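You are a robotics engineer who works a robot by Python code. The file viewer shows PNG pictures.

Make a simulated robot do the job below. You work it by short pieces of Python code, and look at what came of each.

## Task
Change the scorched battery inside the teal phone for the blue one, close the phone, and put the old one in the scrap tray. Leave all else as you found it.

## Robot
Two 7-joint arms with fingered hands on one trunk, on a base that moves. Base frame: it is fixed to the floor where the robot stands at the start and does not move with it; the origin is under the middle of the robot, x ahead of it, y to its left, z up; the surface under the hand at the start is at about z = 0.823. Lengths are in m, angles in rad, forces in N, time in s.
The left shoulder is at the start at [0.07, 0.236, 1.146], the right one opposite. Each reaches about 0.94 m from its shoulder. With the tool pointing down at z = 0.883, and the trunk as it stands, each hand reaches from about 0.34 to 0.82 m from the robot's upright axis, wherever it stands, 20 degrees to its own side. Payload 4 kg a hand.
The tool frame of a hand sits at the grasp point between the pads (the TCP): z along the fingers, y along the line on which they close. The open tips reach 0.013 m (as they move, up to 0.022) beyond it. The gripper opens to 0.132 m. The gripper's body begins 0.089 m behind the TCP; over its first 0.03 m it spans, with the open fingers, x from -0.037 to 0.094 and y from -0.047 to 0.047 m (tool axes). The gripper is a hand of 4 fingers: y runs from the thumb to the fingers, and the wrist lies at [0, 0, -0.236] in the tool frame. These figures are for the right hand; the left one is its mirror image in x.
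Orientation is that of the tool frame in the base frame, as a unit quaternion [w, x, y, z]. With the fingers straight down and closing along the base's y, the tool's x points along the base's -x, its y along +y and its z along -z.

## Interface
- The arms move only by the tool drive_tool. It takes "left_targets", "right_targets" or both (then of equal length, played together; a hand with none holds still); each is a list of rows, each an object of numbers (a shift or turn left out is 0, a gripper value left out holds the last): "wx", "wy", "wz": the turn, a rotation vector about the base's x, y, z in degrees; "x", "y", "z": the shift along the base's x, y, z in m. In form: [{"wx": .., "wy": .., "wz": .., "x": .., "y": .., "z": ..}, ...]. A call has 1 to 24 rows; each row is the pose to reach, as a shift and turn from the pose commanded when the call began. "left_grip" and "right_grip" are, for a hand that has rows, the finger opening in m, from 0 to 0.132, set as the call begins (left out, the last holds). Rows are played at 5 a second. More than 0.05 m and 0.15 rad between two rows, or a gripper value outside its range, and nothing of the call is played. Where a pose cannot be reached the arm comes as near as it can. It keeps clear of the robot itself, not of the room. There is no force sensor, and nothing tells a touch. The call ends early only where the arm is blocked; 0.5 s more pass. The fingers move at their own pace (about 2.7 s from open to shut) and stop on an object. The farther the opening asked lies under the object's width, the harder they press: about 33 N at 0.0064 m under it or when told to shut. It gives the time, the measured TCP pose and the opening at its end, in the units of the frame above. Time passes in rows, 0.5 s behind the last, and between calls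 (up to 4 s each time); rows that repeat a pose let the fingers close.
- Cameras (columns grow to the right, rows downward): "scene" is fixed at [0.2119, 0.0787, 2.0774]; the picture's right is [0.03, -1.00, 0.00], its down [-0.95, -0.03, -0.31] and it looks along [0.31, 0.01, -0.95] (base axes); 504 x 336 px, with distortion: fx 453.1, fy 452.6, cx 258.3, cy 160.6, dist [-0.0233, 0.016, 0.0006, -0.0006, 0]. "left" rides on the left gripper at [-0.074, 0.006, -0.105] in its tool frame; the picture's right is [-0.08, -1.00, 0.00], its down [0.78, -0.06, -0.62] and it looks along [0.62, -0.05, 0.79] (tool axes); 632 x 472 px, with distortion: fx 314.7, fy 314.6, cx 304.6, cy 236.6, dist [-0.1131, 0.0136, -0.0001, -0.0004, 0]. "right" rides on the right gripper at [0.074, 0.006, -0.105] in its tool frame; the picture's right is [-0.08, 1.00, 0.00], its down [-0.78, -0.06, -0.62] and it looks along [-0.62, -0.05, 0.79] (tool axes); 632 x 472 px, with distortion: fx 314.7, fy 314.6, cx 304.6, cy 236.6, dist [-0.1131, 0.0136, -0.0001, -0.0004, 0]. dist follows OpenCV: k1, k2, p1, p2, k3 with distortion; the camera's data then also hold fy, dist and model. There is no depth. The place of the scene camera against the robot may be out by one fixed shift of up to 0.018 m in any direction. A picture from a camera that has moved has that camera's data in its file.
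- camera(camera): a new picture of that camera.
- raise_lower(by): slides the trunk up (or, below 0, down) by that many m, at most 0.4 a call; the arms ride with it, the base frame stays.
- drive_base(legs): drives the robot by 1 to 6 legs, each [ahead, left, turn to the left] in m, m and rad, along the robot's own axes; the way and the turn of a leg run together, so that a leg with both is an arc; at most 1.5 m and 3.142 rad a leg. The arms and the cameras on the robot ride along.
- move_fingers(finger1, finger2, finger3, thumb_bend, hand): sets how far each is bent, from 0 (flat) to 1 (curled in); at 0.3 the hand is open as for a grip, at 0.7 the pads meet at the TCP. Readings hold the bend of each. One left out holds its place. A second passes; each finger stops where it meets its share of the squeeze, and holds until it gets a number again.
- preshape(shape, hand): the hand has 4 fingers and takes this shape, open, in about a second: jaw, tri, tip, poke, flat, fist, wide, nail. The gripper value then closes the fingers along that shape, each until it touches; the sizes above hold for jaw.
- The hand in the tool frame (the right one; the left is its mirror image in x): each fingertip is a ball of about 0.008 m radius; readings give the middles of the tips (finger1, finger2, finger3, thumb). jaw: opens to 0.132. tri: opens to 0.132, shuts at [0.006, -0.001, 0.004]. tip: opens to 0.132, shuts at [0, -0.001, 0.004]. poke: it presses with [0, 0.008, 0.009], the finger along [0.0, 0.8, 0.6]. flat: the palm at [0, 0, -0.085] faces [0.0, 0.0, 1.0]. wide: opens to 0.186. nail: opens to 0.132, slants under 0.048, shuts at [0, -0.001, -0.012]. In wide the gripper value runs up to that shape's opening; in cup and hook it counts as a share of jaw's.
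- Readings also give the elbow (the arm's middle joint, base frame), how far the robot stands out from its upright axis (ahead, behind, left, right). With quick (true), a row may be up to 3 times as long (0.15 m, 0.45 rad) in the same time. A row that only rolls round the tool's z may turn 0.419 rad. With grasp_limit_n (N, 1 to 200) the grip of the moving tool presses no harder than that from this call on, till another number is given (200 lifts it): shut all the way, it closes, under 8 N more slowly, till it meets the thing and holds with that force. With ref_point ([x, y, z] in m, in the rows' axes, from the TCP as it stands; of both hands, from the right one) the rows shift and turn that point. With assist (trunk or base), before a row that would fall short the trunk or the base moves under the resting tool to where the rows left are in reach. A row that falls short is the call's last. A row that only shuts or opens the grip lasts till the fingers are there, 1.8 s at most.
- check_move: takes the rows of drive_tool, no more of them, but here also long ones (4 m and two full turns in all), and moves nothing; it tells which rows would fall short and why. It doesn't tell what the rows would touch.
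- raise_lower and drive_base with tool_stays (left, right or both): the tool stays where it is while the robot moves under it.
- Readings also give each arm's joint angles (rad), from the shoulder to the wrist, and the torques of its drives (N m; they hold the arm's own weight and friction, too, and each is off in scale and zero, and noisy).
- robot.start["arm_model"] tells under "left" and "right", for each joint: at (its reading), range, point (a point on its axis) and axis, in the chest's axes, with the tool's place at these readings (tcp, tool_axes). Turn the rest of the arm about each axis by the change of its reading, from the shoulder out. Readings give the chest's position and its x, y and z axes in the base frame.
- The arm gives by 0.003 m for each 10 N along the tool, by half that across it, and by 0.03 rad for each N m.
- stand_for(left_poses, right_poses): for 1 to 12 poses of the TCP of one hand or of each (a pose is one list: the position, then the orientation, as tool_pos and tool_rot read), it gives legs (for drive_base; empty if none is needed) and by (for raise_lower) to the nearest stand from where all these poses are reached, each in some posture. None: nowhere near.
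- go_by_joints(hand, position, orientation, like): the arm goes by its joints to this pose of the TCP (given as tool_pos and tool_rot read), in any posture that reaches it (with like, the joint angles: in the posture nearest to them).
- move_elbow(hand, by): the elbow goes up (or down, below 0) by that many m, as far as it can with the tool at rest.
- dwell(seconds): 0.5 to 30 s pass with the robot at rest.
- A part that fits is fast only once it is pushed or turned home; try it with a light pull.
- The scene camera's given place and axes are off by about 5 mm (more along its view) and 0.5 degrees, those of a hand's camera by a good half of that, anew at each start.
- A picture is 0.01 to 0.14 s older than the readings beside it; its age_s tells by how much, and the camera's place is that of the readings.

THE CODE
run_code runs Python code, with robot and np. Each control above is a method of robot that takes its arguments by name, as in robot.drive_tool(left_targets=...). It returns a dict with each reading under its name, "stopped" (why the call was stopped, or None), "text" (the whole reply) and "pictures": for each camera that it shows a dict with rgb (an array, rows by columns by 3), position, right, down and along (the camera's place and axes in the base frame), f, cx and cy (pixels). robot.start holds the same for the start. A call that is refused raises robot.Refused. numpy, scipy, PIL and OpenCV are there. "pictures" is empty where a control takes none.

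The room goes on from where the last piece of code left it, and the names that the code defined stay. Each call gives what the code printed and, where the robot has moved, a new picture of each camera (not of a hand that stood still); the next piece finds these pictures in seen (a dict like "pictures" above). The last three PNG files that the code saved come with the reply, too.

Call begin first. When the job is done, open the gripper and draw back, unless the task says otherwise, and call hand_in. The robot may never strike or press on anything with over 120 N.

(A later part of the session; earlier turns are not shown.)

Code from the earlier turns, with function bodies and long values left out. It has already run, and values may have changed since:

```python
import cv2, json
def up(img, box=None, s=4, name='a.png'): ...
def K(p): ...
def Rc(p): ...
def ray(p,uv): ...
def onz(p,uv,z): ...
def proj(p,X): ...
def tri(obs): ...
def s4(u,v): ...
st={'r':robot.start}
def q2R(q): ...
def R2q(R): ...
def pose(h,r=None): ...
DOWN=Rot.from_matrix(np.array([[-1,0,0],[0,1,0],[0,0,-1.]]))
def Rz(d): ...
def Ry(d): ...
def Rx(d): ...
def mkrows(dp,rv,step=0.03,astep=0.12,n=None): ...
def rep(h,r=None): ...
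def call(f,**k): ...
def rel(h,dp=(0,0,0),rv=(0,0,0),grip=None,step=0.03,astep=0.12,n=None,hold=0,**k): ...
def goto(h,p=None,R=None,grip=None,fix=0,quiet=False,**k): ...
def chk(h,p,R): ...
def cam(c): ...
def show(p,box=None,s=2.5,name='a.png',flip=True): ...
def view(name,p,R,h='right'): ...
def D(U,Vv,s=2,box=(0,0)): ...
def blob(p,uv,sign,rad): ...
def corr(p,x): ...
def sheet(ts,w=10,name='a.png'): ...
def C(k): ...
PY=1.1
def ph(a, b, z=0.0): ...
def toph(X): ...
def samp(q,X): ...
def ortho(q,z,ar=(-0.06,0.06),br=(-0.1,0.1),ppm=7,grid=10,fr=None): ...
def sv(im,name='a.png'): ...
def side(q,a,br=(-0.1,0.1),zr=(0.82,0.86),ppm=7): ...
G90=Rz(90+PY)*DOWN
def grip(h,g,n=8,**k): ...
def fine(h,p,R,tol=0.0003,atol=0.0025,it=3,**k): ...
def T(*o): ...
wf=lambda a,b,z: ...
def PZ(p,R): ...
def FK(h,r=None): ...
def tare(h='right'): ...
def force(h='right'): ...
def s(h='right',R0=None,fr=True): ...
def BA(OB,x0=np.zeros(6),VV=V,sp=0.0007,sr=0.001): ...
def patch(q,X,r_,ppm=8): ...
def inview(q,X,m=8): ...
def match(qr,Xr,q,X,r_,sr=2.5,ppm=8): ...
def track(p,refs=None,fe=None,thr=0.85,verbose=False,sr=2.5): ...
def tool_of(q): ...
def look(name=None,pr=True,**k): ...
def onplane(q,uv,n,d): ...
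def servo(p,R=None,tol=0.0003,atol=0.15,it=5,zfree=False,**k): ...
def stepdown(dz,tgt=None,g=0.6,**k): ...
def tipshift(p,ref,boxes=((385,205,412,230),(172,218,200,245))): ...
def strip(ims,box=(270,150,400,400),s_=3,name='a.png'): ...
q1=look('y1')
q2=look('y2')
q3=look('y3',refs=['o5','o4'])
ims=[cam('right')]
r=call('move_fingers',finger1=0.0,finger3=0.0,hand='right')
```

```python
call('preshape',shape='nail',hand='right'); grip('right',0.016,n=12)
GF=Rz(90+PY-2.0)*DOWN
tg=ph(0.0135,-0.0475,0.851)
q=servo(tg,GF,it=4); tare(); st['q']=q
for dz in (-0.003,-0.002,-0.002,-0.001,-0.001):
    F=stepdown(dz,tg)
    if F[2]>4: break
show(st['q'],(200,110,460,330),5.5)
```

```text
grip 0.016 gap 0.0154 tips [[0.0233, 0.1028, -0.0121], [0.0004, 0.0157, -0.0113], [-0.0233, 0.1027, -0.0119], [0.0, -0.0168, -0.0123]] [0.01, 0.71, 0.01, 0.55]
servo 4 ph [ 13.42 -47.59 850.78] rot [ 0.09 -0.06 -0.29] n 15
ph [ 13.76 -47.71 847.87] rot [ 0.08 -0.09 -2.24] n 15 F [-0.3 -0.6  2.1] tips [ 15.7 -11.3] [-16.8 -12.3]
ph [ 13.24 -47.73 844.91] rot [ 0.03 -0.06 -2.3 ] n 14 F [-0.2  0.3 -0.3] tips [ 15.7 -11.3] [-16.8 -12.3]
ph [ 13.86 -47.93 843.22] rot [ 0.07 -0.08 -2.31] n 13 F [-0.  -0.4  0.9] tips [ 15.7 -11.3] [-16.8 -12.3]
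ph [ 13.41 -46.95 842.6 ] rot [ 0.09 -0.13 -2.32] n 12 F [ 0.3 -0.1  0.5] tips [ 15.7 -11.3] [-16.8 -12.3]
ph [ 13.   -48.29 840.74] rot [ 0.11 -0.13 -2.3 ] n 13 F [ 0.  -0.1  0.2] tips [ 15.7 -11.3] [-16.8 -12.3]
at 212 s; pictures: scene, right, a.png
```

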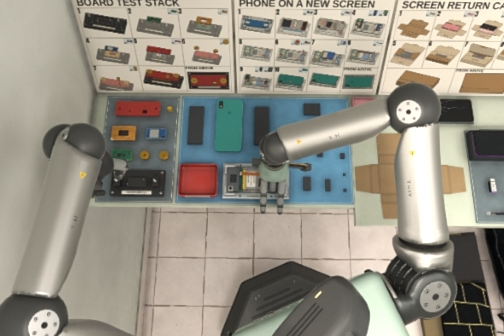

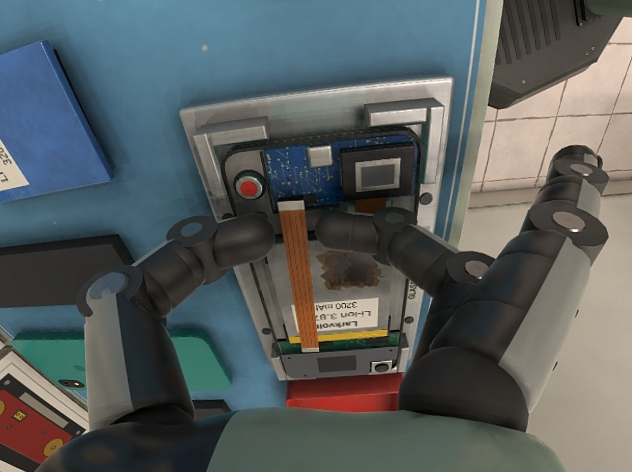

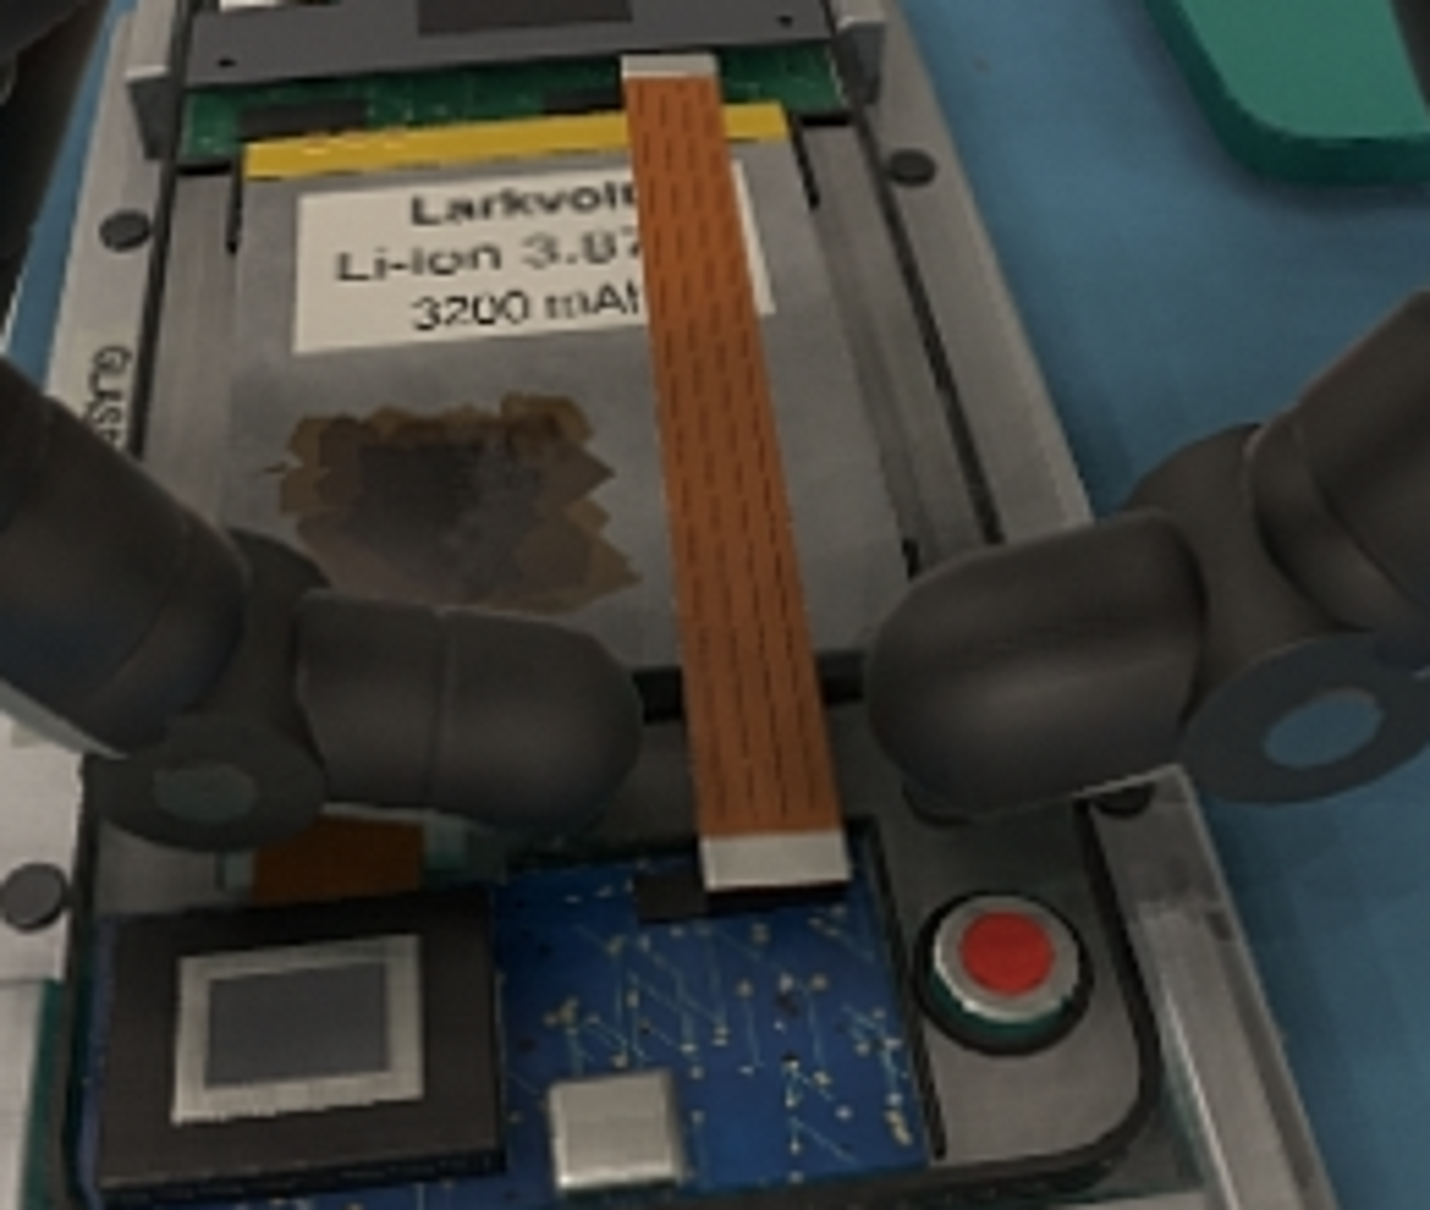

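```python
for i in range(5):
    tp,_=tool_of(st['q']); e=0.842-tp[2]
    if abs(e)<0.0003 and abs(toph(tp)[0]-0.0135)<0.0005: break
    stepdown(e*0.7,tg)
r=grip('right',0.0,n=10,grasp_limit_n=5)
q=look('x4'); print(force()); st['q']=q
show(q,(200,110,460,330),5.5)
```

```text
ph [ 13.65 -47.38 842.18] rot [ 0.1  -0.07 -2.28] n 13 F [-0.4 -0.3  0.5] tips [ 15.7 -11.3] [-16.8 -12.3]
grip 0.0 gap 0.0026 tips [[0.0231, 0.0875, -0.0005], [0.0001, 0.0084, -0.0124], [-0.0233, 0.0821, 0.001], [-0.0004, -0.0114, -0.0125]] [0.17, 0.75, 0.22, 0.89]
seen ph [ 13.66 -47.42 842.21] rot [ 0.12 -0.07 -2.28] n 10 | read [ 13.5 -46.2 843.6]
[ 0.2125 -0.2144  1.6501]
at 216 s; pictures: scene, right, a.png
```

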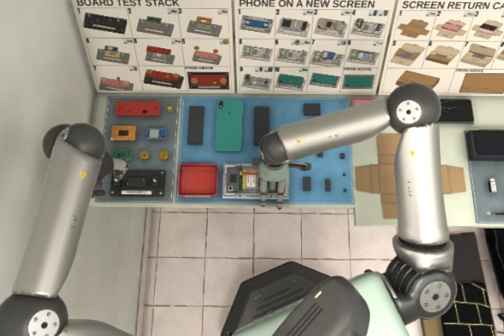

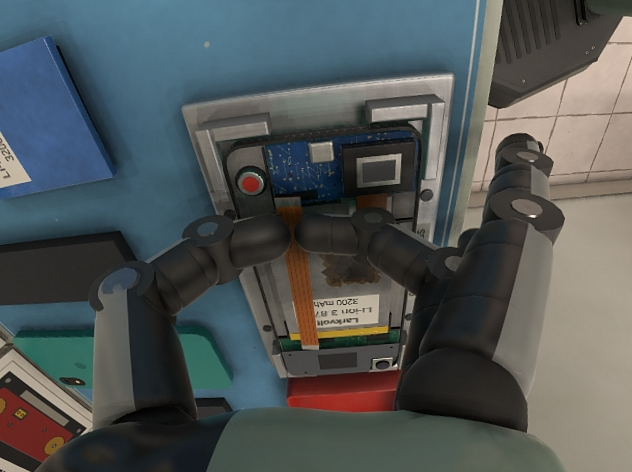

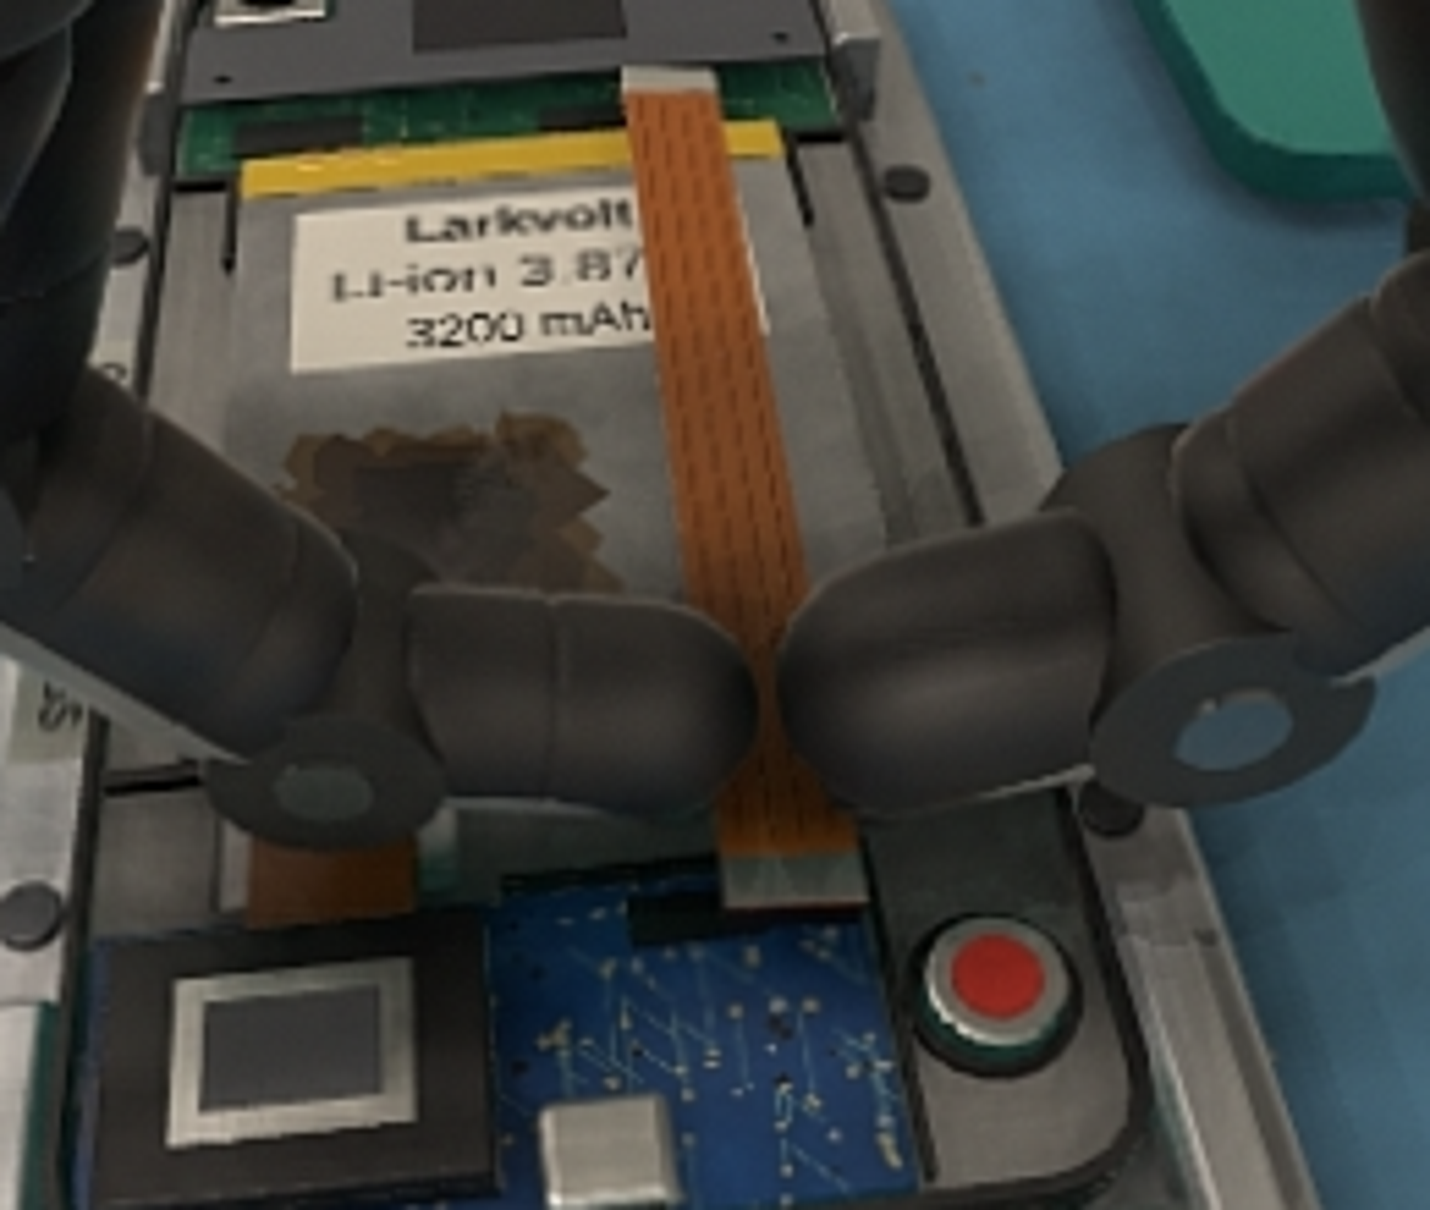

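```python
ims=[q]
rel('right',(0,0,0.004),n=2,hold=1); ims.append(look()); print(st['r']['right_finger_gap'],st['r']['right_fingertips'])
call('dwell',seconds=3); ims.append(look()); print(st['r']['right_finger_gap'])
call('dwell',seconds=6); ims.append(look()); print(st['r']['right_finger_gap'])
strip(ims,(285,105,385,300),4)
```

```text
seen ph [ 13.68 -46.88 845.94] rot [ 0.05 -0.07 -2.24] n 13 | read [ 13.  -46.8 847.6]
0.0003 [[0.0231, 0.0875, -0.0005], [-0.0002, 0.0051, -0.0115], [-0.0233, 0.0821, 0.001], [0.0001, -0.0097, -0.0128]]
seen ph [ 13.66 -46.97 845.99] rot [ 0.06 -0.06 -2.24] n 14 | read [ 12.9 -46.9 847.5]
0.0
seen ph [ 13.65 -46.98 845.98] rot [ 0.08 -0.06 -2.24] n 15 | read [ 12.9 -46.9 847.5]
0.0
at 226 s; pictures: scene, right, a.png
```

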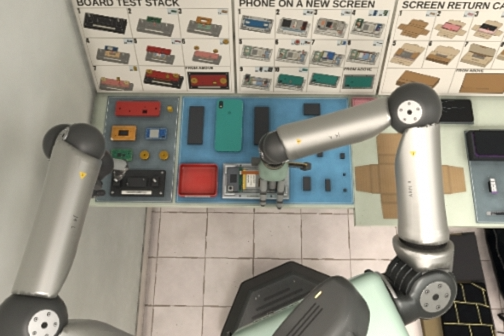

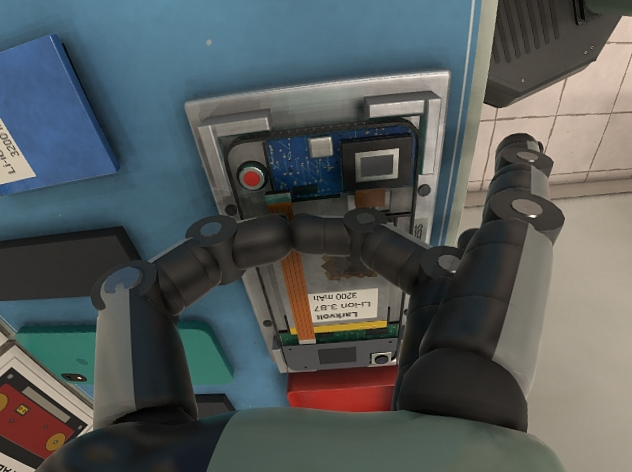

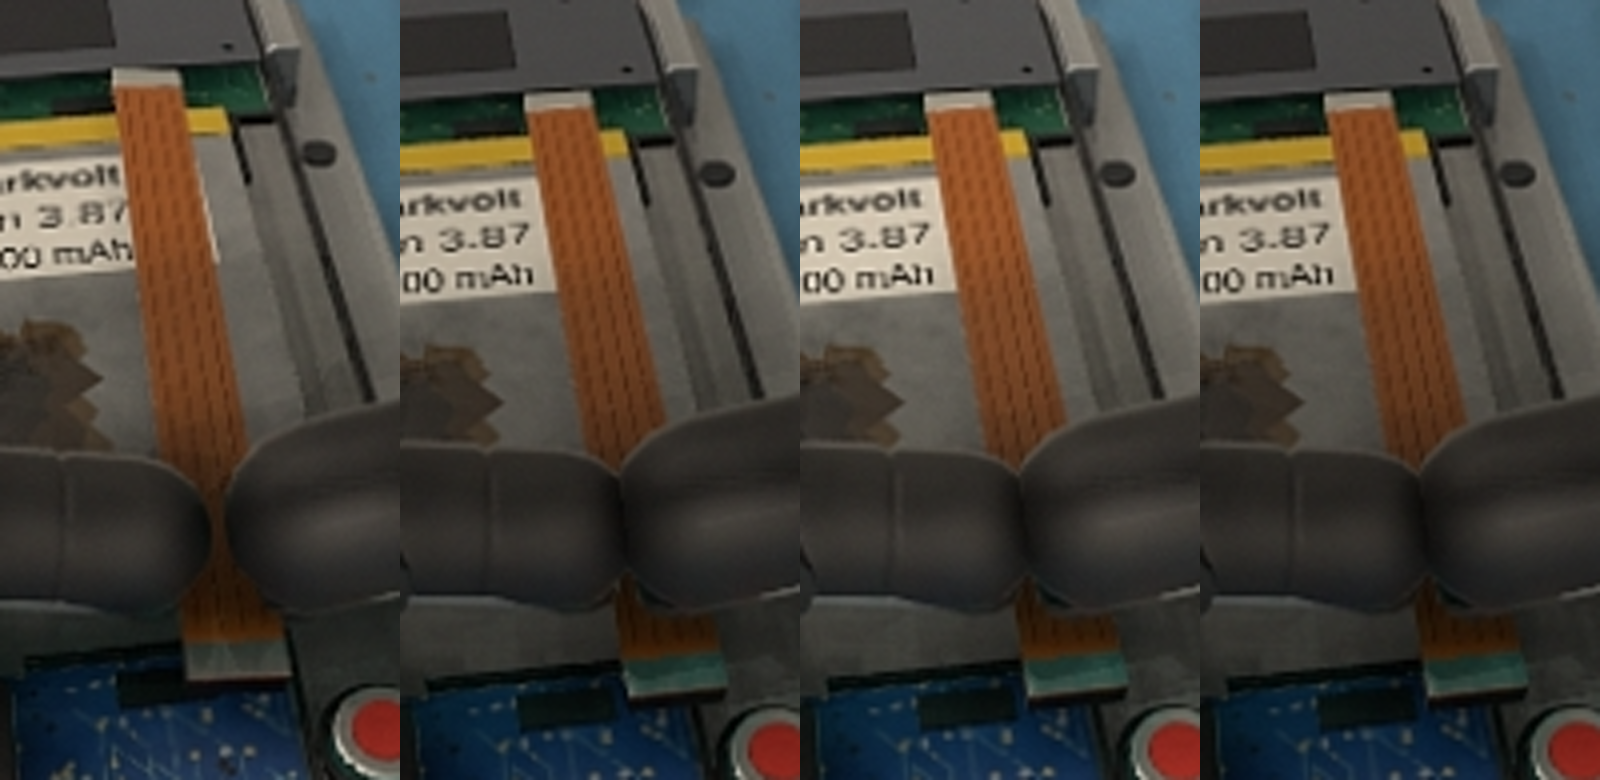

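```python
rel('right',(0,0.012,0.016),n=3,hold=1)
def gapimg(p):
    return cv2.resize(p['rgb'][::-1,::-1][200:290,270:400],None,fx=4,fy=4,interpolation=cv2.INTER_CUBIC)
ims=[]
for g in (0.0035,0.003,0.0025):
    grip('right',0.010,n=6); grip('right',g,n=10,grasp_limit_n=2); ims.append(gapimg(cam('right')))
sheet(ims,3,'b.png')
grip('right',0.03,n=6)
q=look('y4')
sv(ortho(q,0.8472,ar=(-0.04,0.04),br=(-0.088,0.088),ppm=8),'a.png')
```

```text
grip 0.01 gap 0.0098 tips [[0.0228, 0.1032, -0.012], [-0.0003, 0.0132, -0.0113], [-0.0239, 0.1004, -0.0108], [0.0, -0.0156, -0.0116]] [0.01, 0.72, 0.02, 0.57]
grip 0.0035 gap 0.0042 tips [[0.0229, 0.0981, -0.0079], [-0.0006, 0.0094, -0.0113], [-0.0239, 0.1004, -0.0108], [-0.0003, -0.0121, -0.0131]] [0.04, 0.74, 0.02, 0.89]
grip 0.01 gap 0.0096 tips [[0.0227, 0.097, -0.0078], [0.0001, 0.0127, -0.011], [-0.0239, 0.1004, -0.0108], [-0.0002, -0.0144, -0.0135]] [0.05, 0.72, 0.02, 0.89]
grip 0.003 gap 0.0034 tips [[0.0232, 0.1029, -0.013], [-0.0007, 0.0094, -0.0111], [-0.0231, 0.1032, -0.013], [-0.0003, -0.012, -0.0129]] [0.01, 0.74, 0.01, 0.89]
grip 0.01 gap 0.0092 tips [[0.0232, 0.1029, -0.013], [0.0005, 0.0122, -0.0107], [-0.0231, 0.1032, -0.013], [-0.0008, -0.0146, -0.0133]] [0.01, 0.72, 0.01, 0.9]
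grip 0.0025 gap 0.0 tips [[0.0228, 0.0995, -0.0091], [-0.0001, 0.0053, -0.0095], [-0.0231, 0.0951, -0.0062], [-0.0001, -0.0084, -0.0121]] [0.05, 0.75, 0.09, 0.87]
grip 0.03 gap 0.0296 tips [[0.023, 0.1033, -0.012], [0.0002, 0.0226, -0.0111], [-0.0238, 0.1025, -0.0117], [0.0, -0.0249, -0.011]] [0.01, 0.66, 0.01, 0.5]
seen ph [ 13.83 -35.54 861.44] rot [-0.   -0.05 -2.25] n 15 | read [ 12.6 -35.4 862.5]
at 242 s; pictures: scene, right, b.png, a.png
```

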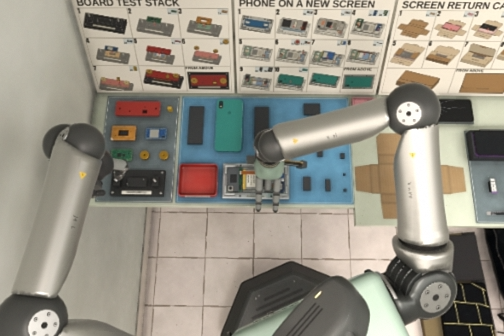

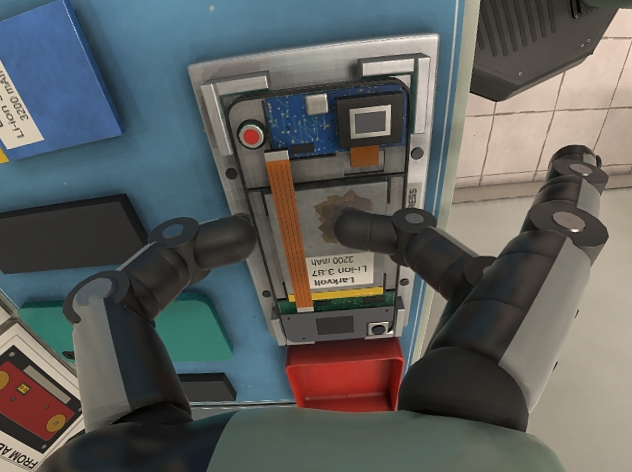

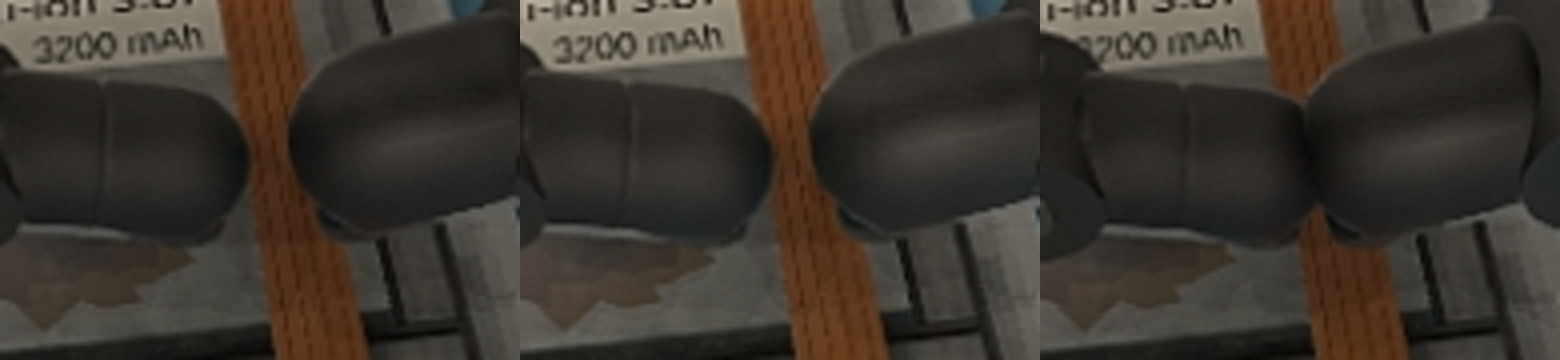

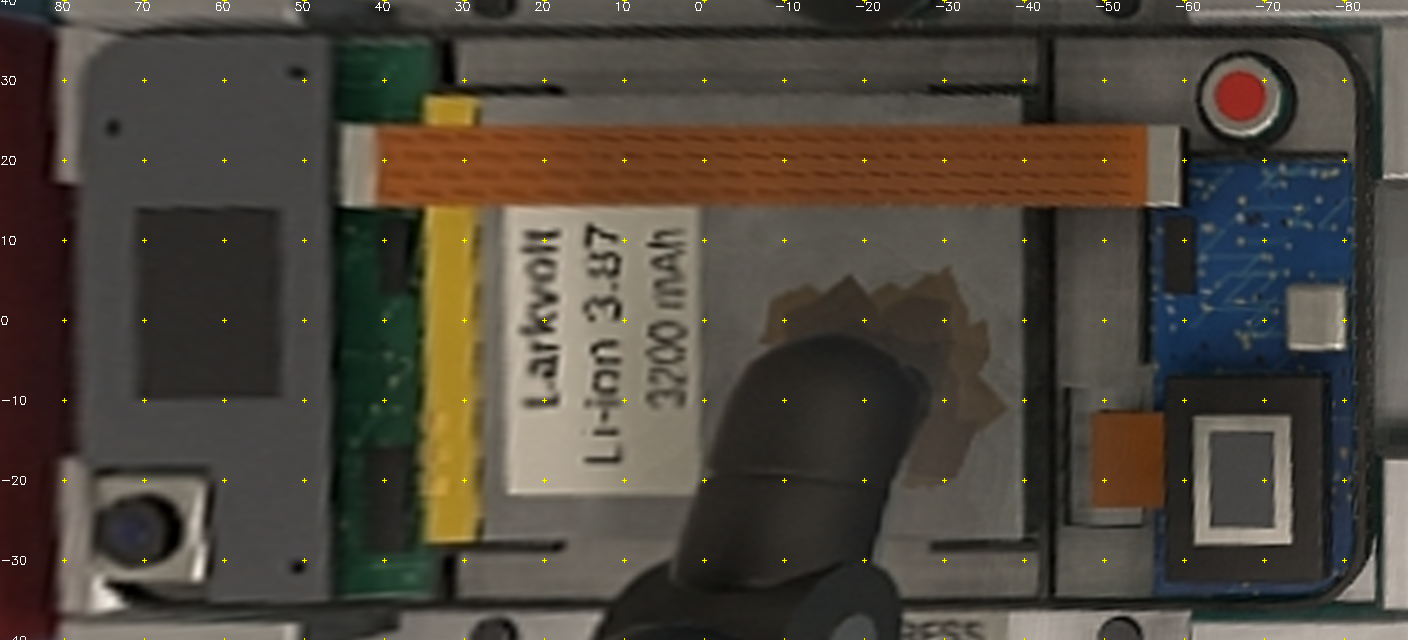

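```python
grip('right',0.013,n=8)
tg=ph(0.019,-0.048,0.850)
q=servo(tg,G90,it=4); tare(); st['q']=q
def downto(z,tg,steps=(0.003,0.002,0.002,0.001),tol=0.0003,Fmax=4,n=6,**k):
    for i in range(len(steps)+n):
        tp,_=tool_of(st['q']); e=z-tp[2]
        if abs(e)<tol and np.abs((tg-tp)[:2]).max()<0.0006: break
        m=steps[i] if i<len(steps) else 0.001
        F=stepdown(float(np.clip(e*(1 if abs(e)>0.002 else 0.7),-m,m)),tg,**k)
        if F[2]>Fmax: print('contact'); break
downto(0.8407,tg)
r=grip('right',0.003,n=10,grasp_limit_n=2)
q=look('x5'); print(force()); st['q']=q
show(q,(200,110,460,330),5.5)
```

```text
grip 0.013 gap 0.0132 tips [[0.0234, 0.1013, -0.0111], [0.0, 0.0136, -0.0104], [-0.023, 0.1005, -0.0101], [0.0001, -0.0172, -0.0131]] [0.02, 0.71, 0.02, 0.55]
servo 2 ph [ 18.86 -48.15 850.48] rot [-0.03  0.01  0.14] n 14
ph [ 19.37 -47.31 847.25] rot [-0.04  0.04  0.15] n 14 F [-0.4 -0.3 -0.2] tips [ 13.6 -10.4] [-17.2 -13.1]
ph [ 18.9  -48.74 845.2 ] rot [0.08 0.06 0.14] n 12 F [ 0.5  0.2 -2.3] tips [ 13.6 -10.4] [-17.2 -13.1]
ph [ 18.85 -47.81 843.35] rot [-0.05  0.03  0.18] n 12 F [-0.4 -0.2 -0. ] tips [ 13.6 -10.4] [-17.2 -13.1]
ph [ 18.79 -48.12 842.22] rot [-0.19 -0.01  0.11] n 4 F [ 0.1  0.  -0.5] tips [ 13.6 -10.4] [-17.2 -13.1]
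ph [ 19.15 -47.83 840.99] rot [-0.06  0.06  0.14] n 11 F [-0.1 -0.5 -0. ] tips [ 13.6 -10.4] [-17.2 -13.1]
grip 0.003 gap 0.0047 tips [[0.0236, 0.0954, -0.0063], [0.0004, 0.0091, -0.0109], [-0.0227, 0.0958, -0.0075], [0.0005, -0.0117, -0.0121]] [0.09, 0.74, 0.09, 0.9]
seen ph [ 19.16 -47.49 841.35] rot [-0.06  0.02  0.15] n 12 | read [ 18.  -47.3 841.8]
[0.7601 0.0889 0.9163]
at 253 s; pictures: scene, right, a.png
```

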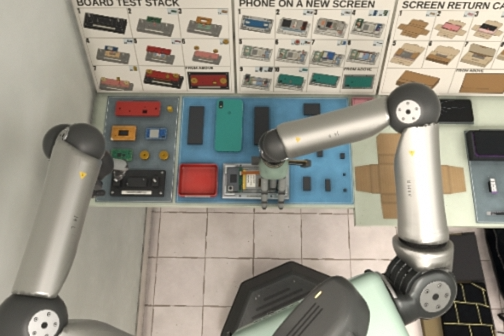

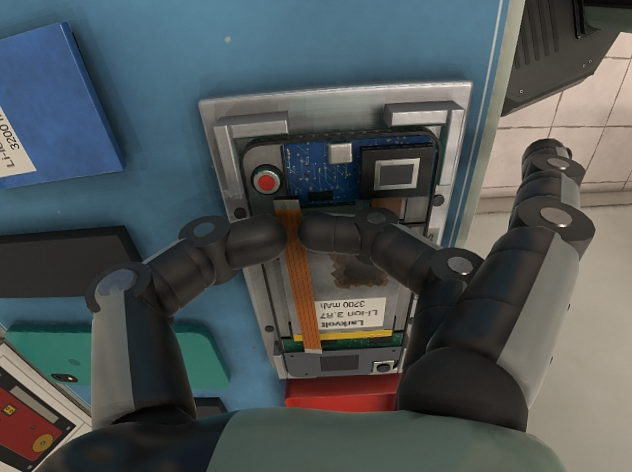

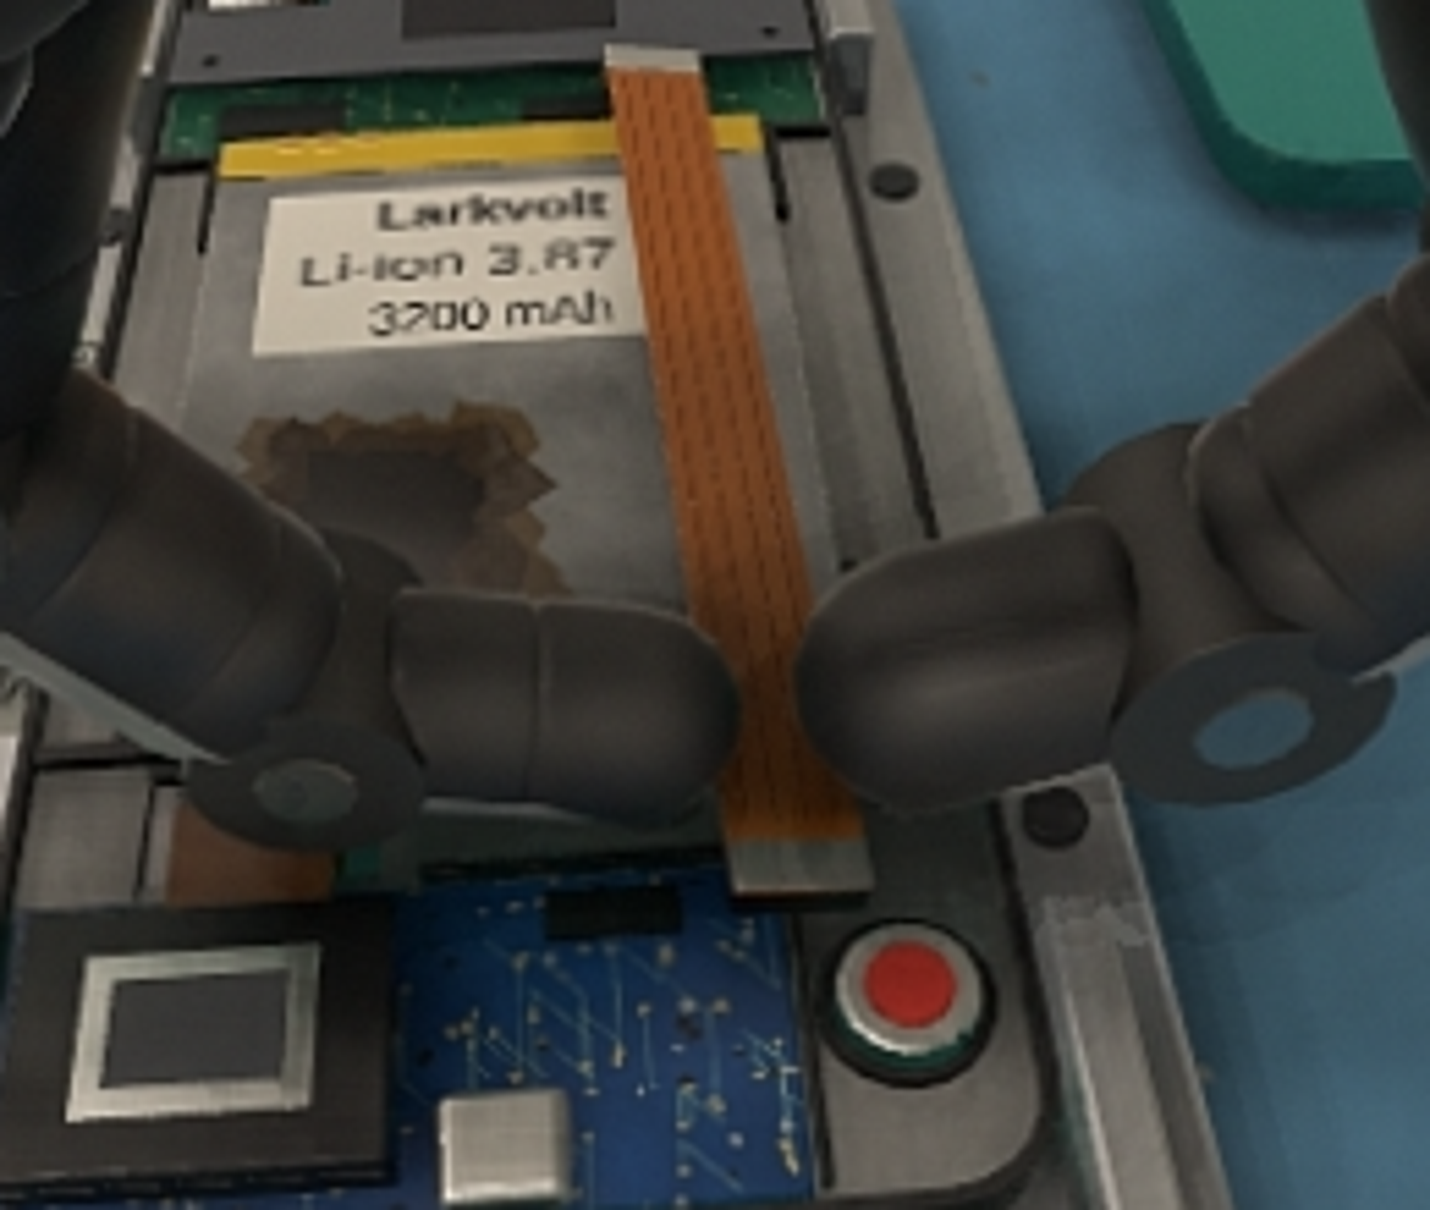

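```python
ims=[q]
rel('right',(0,0,0.003),n=2,hold=1); ims.append(look()); print(st['r']['right_finger_gap'],st['r']['right_fingertips'])
call('dwell',seconds=3); ims.append(look()); print(st['r']['right_finger_gap'])
call('dwell',seconds=8); ims.append(look()); print(st['r']['right_finger_gap'])
strip(ims,(285,105,385,300),4)
```

```text
seen ph [ 18.62 -47.78 844.1 ] rot [-0.02 -0.01  0.15] n 12 | read [ 18.2 -48.9 845.1]
0.0023 [[0.0233, 0.1029, -0.0121], [0.0004, 0.0091, -0.0109], [-0.023, 0.1028, -0.0134], [-0.0008, -0.0109, -0.0118]]
seen ph [ 18.59 -47.81 844.07] rot [-0.05 -0.02  0.16] n 12 | read [ 18.2 -48.9 845.1]
0.0025
seen ph [ 18.57 -47.82 844.07] rot [-0.04 -0.02  0.16] n 11 | read [ 18.2 -48.9 845.1]
0.0025
at 265 s; pictures: scene, a.png
```

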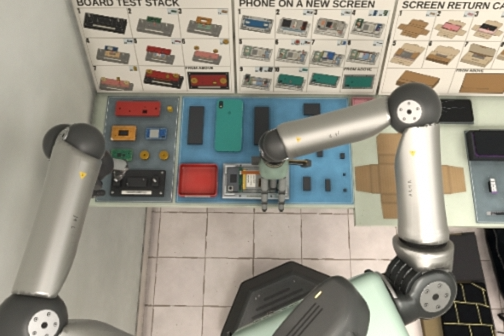

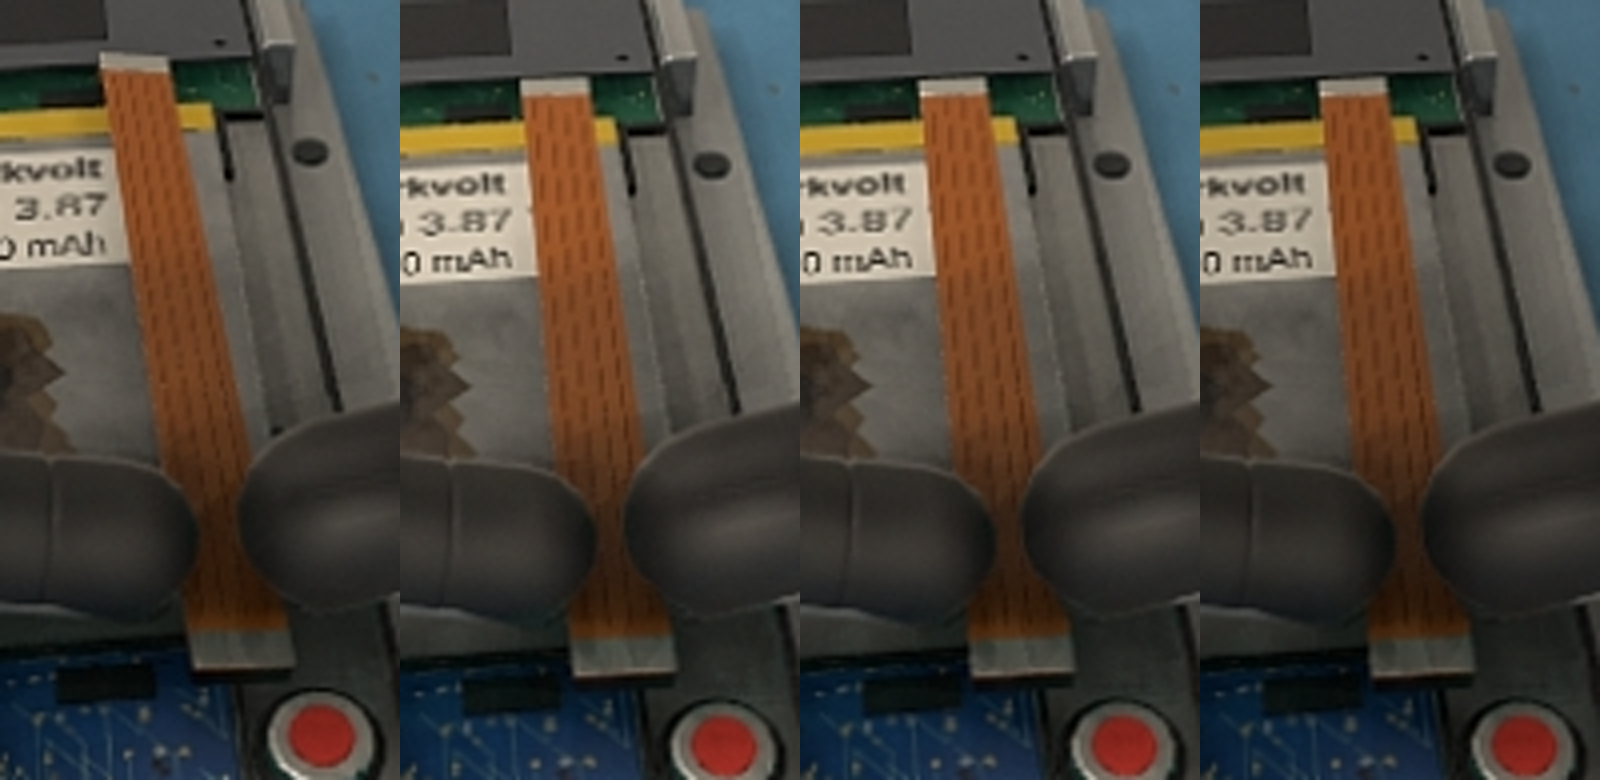

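```python
ims=[ims[-1]]
for i in range(2):
    rel('right',(0,0,0.002),n=2,hold=1); ims.append(look()); print(st['r']['right_finger_gap'])
call('dwell',seconds=3); ims.append(look()); print(st['r']['right_finger_gap'])
strip(ims,(285,105,385,300),4)
```

```text
seen ph [ 18.64 -47.94 845.55] rot [-0.   -0.07  0.15] n 12 | read [ 18.7 -47.5 846.2]
0.0025
seen ph [ 18.89 -48.23 847.22] rot [-0.04  0.02  0.15] n 11 | read [ 18.1 -48.8 848.3]
0.0025
seen ph [ 19.05 -48.33 847.26] rot [-0.03  0.03  0.13] n 12 | read [ 18.1 -48.8 848.3]
0.0025
at 269 s; pictures: scene, right, a.png
```

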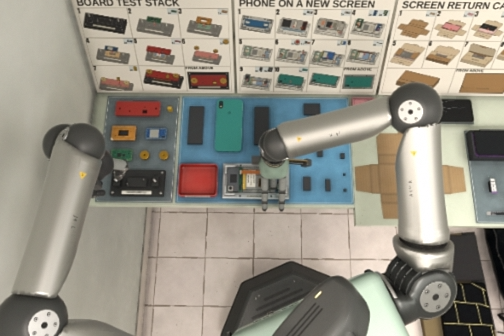

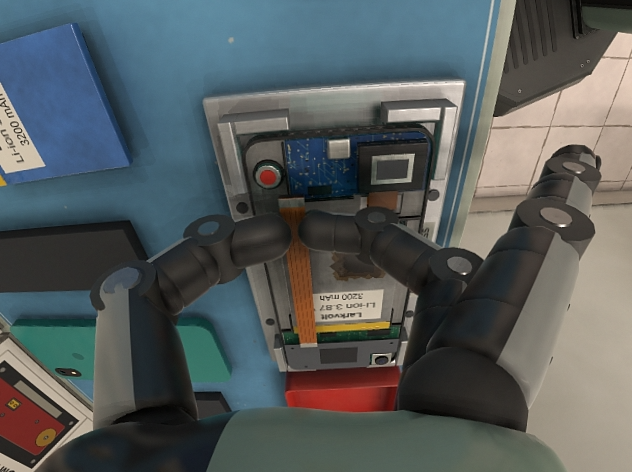

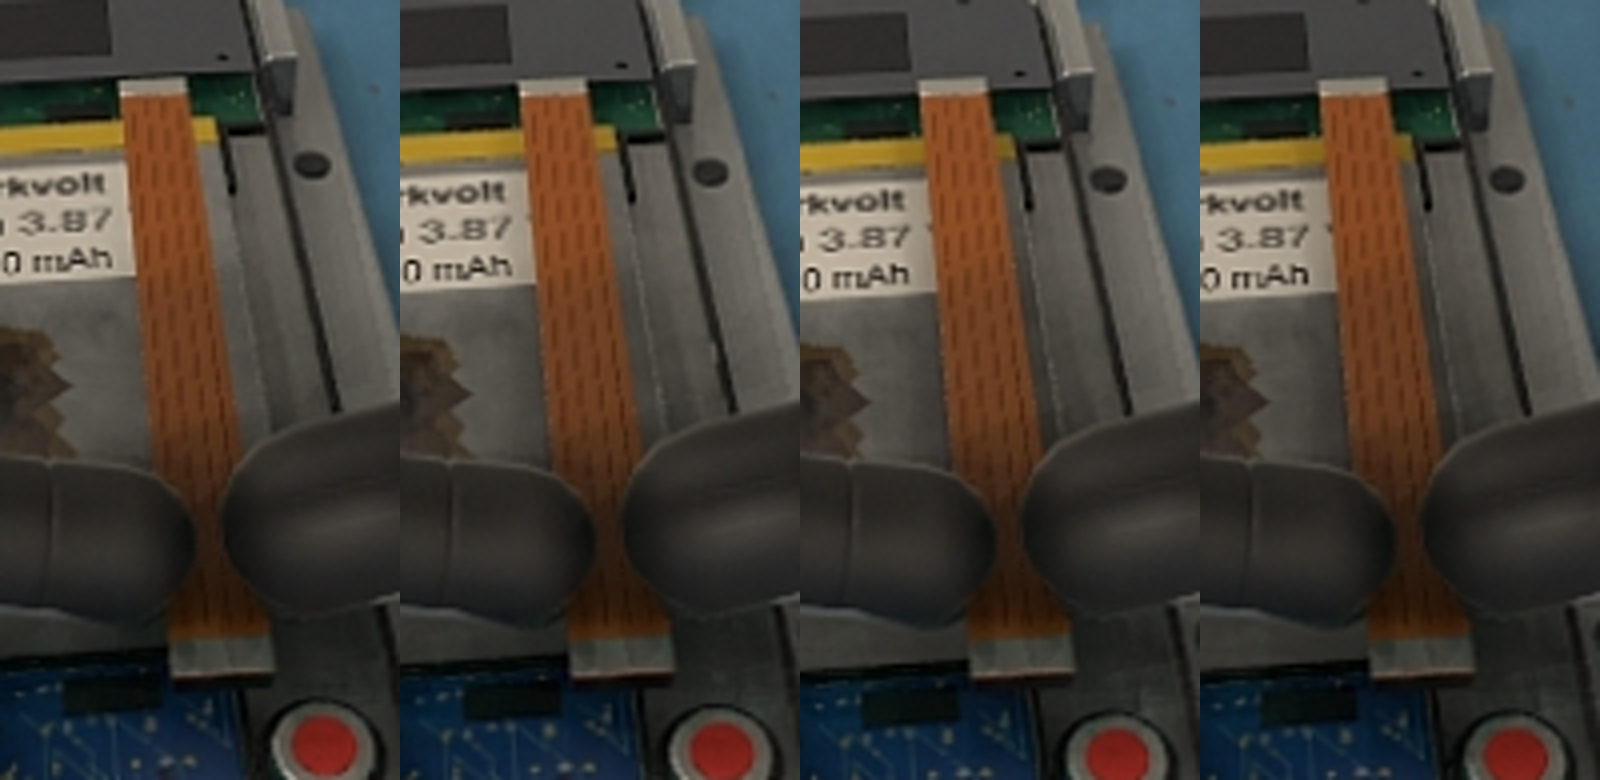

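```python
call('dwell',seconds=15); q=look('x6'); print(st['r']['right_finger_gap'])
strip([ims[-1],q],(285,105,385,300),4,'b.png')
sv(np.hstack([ortho(C(k),0.8327,ar=(0.48,0.74),br=(-0.18,0.04),ppm=3.5,fr=wf) for k in ('s','j')]),'a.png')
```

```text
seen ph [ 19.04 -48.32 847.27] rot [-0.03  0.03  0.13] n 12 | read [ 18.1 -48.8 848.3]
0.0025
at 284 s; pictures: scene, b.png, a.png
```

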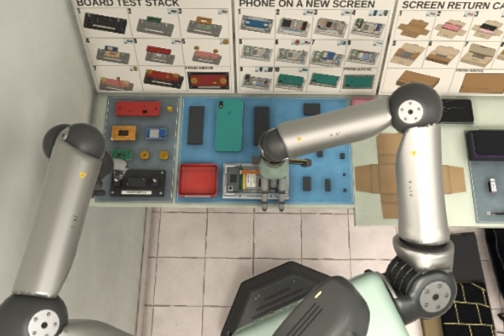

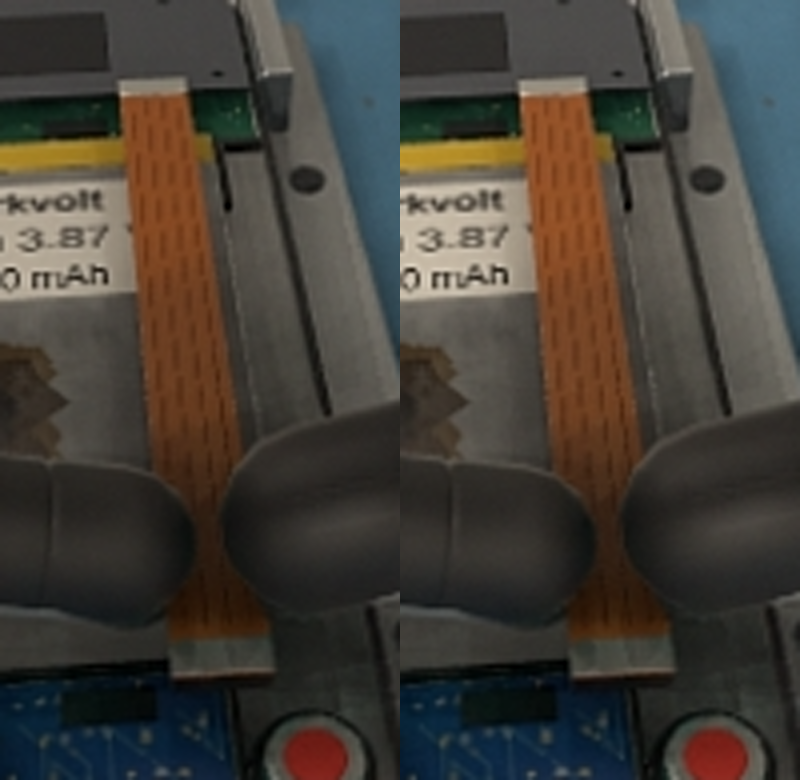

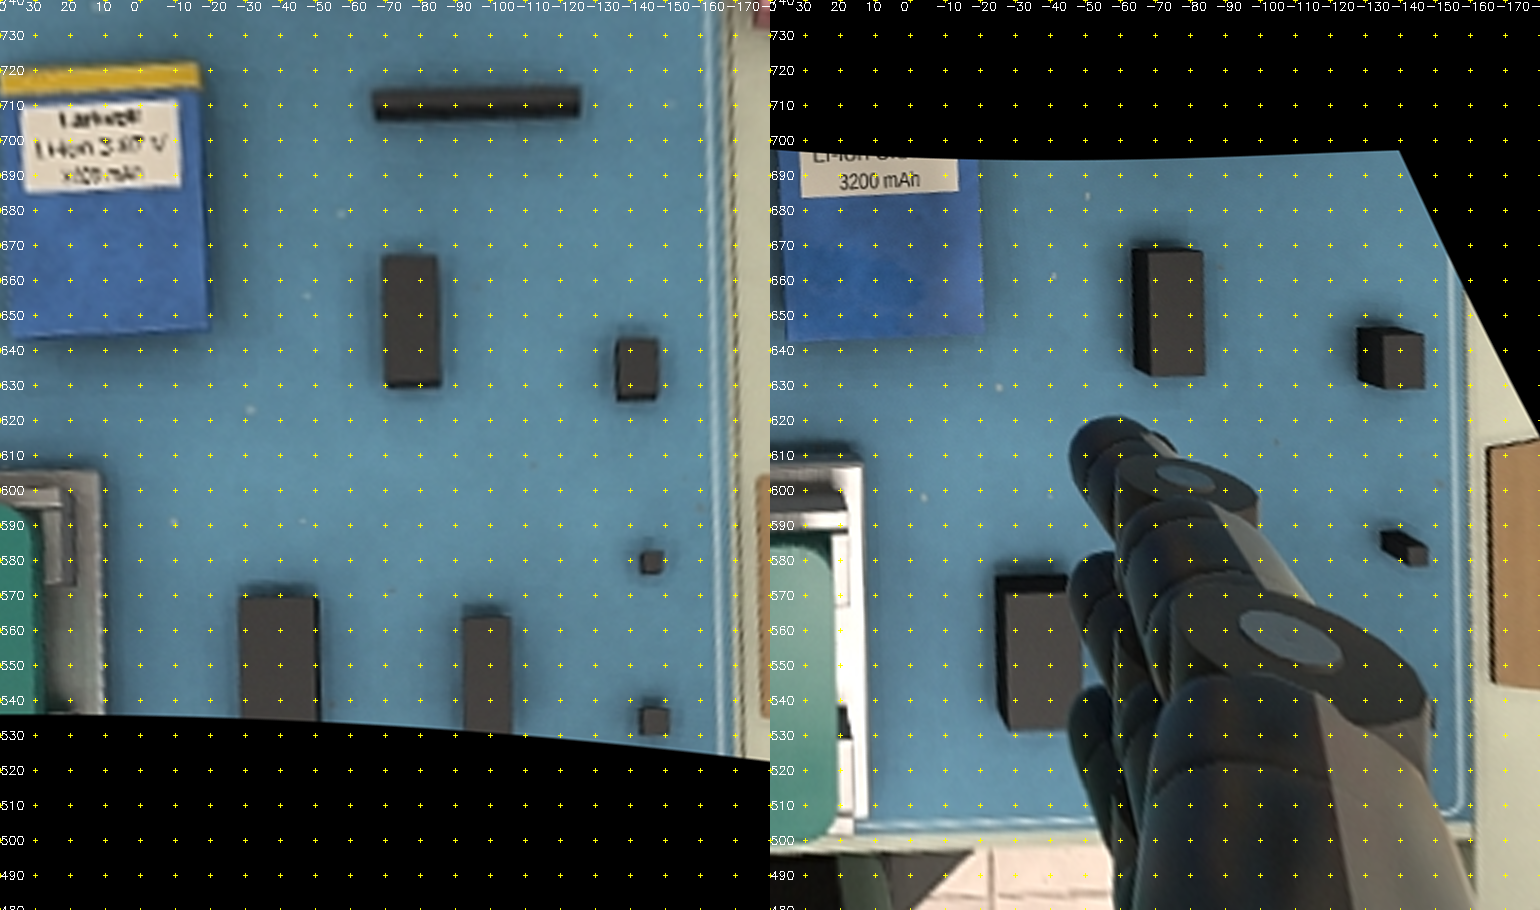

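```python
chk('right',(0.548,-0.115,0.828),G90)
rel('right',(0,0,0.007),n=4,hold=1); ims=[look()]
print(st['r']['right_finger_gap'])
tp,_=tool_of(ims[0])
rel('right',np.array([0.548,-0.03,0.8545])-tp,n=12,hold=1); ims.append(look()); print(st['r']['right_finger_gap'])
strip(ims,(285,105,385,300),4)
```

```text
every row is in reach
right fingertips at the last pose, as now bent (base frame): [[0.446, -0.139, 0.84], [0.54, -0.115, 0.839], [0.445, -0.093, 0.84], [0.56, -0.114, 0.84]]
seen ph [ 19.   -48.37 854.95] rot [-0.1  -0.    0.14] n 13 | read [ 19.3 -47.7 856.4]
0.0025
seen ph [  -7.84 -137.63  854.71] rot [0.16 0.03 0.11] n 8 | read [  -8.4 -137.2  855.7]
0.0025
at 288 s; pictures: scene, right, a.png
```

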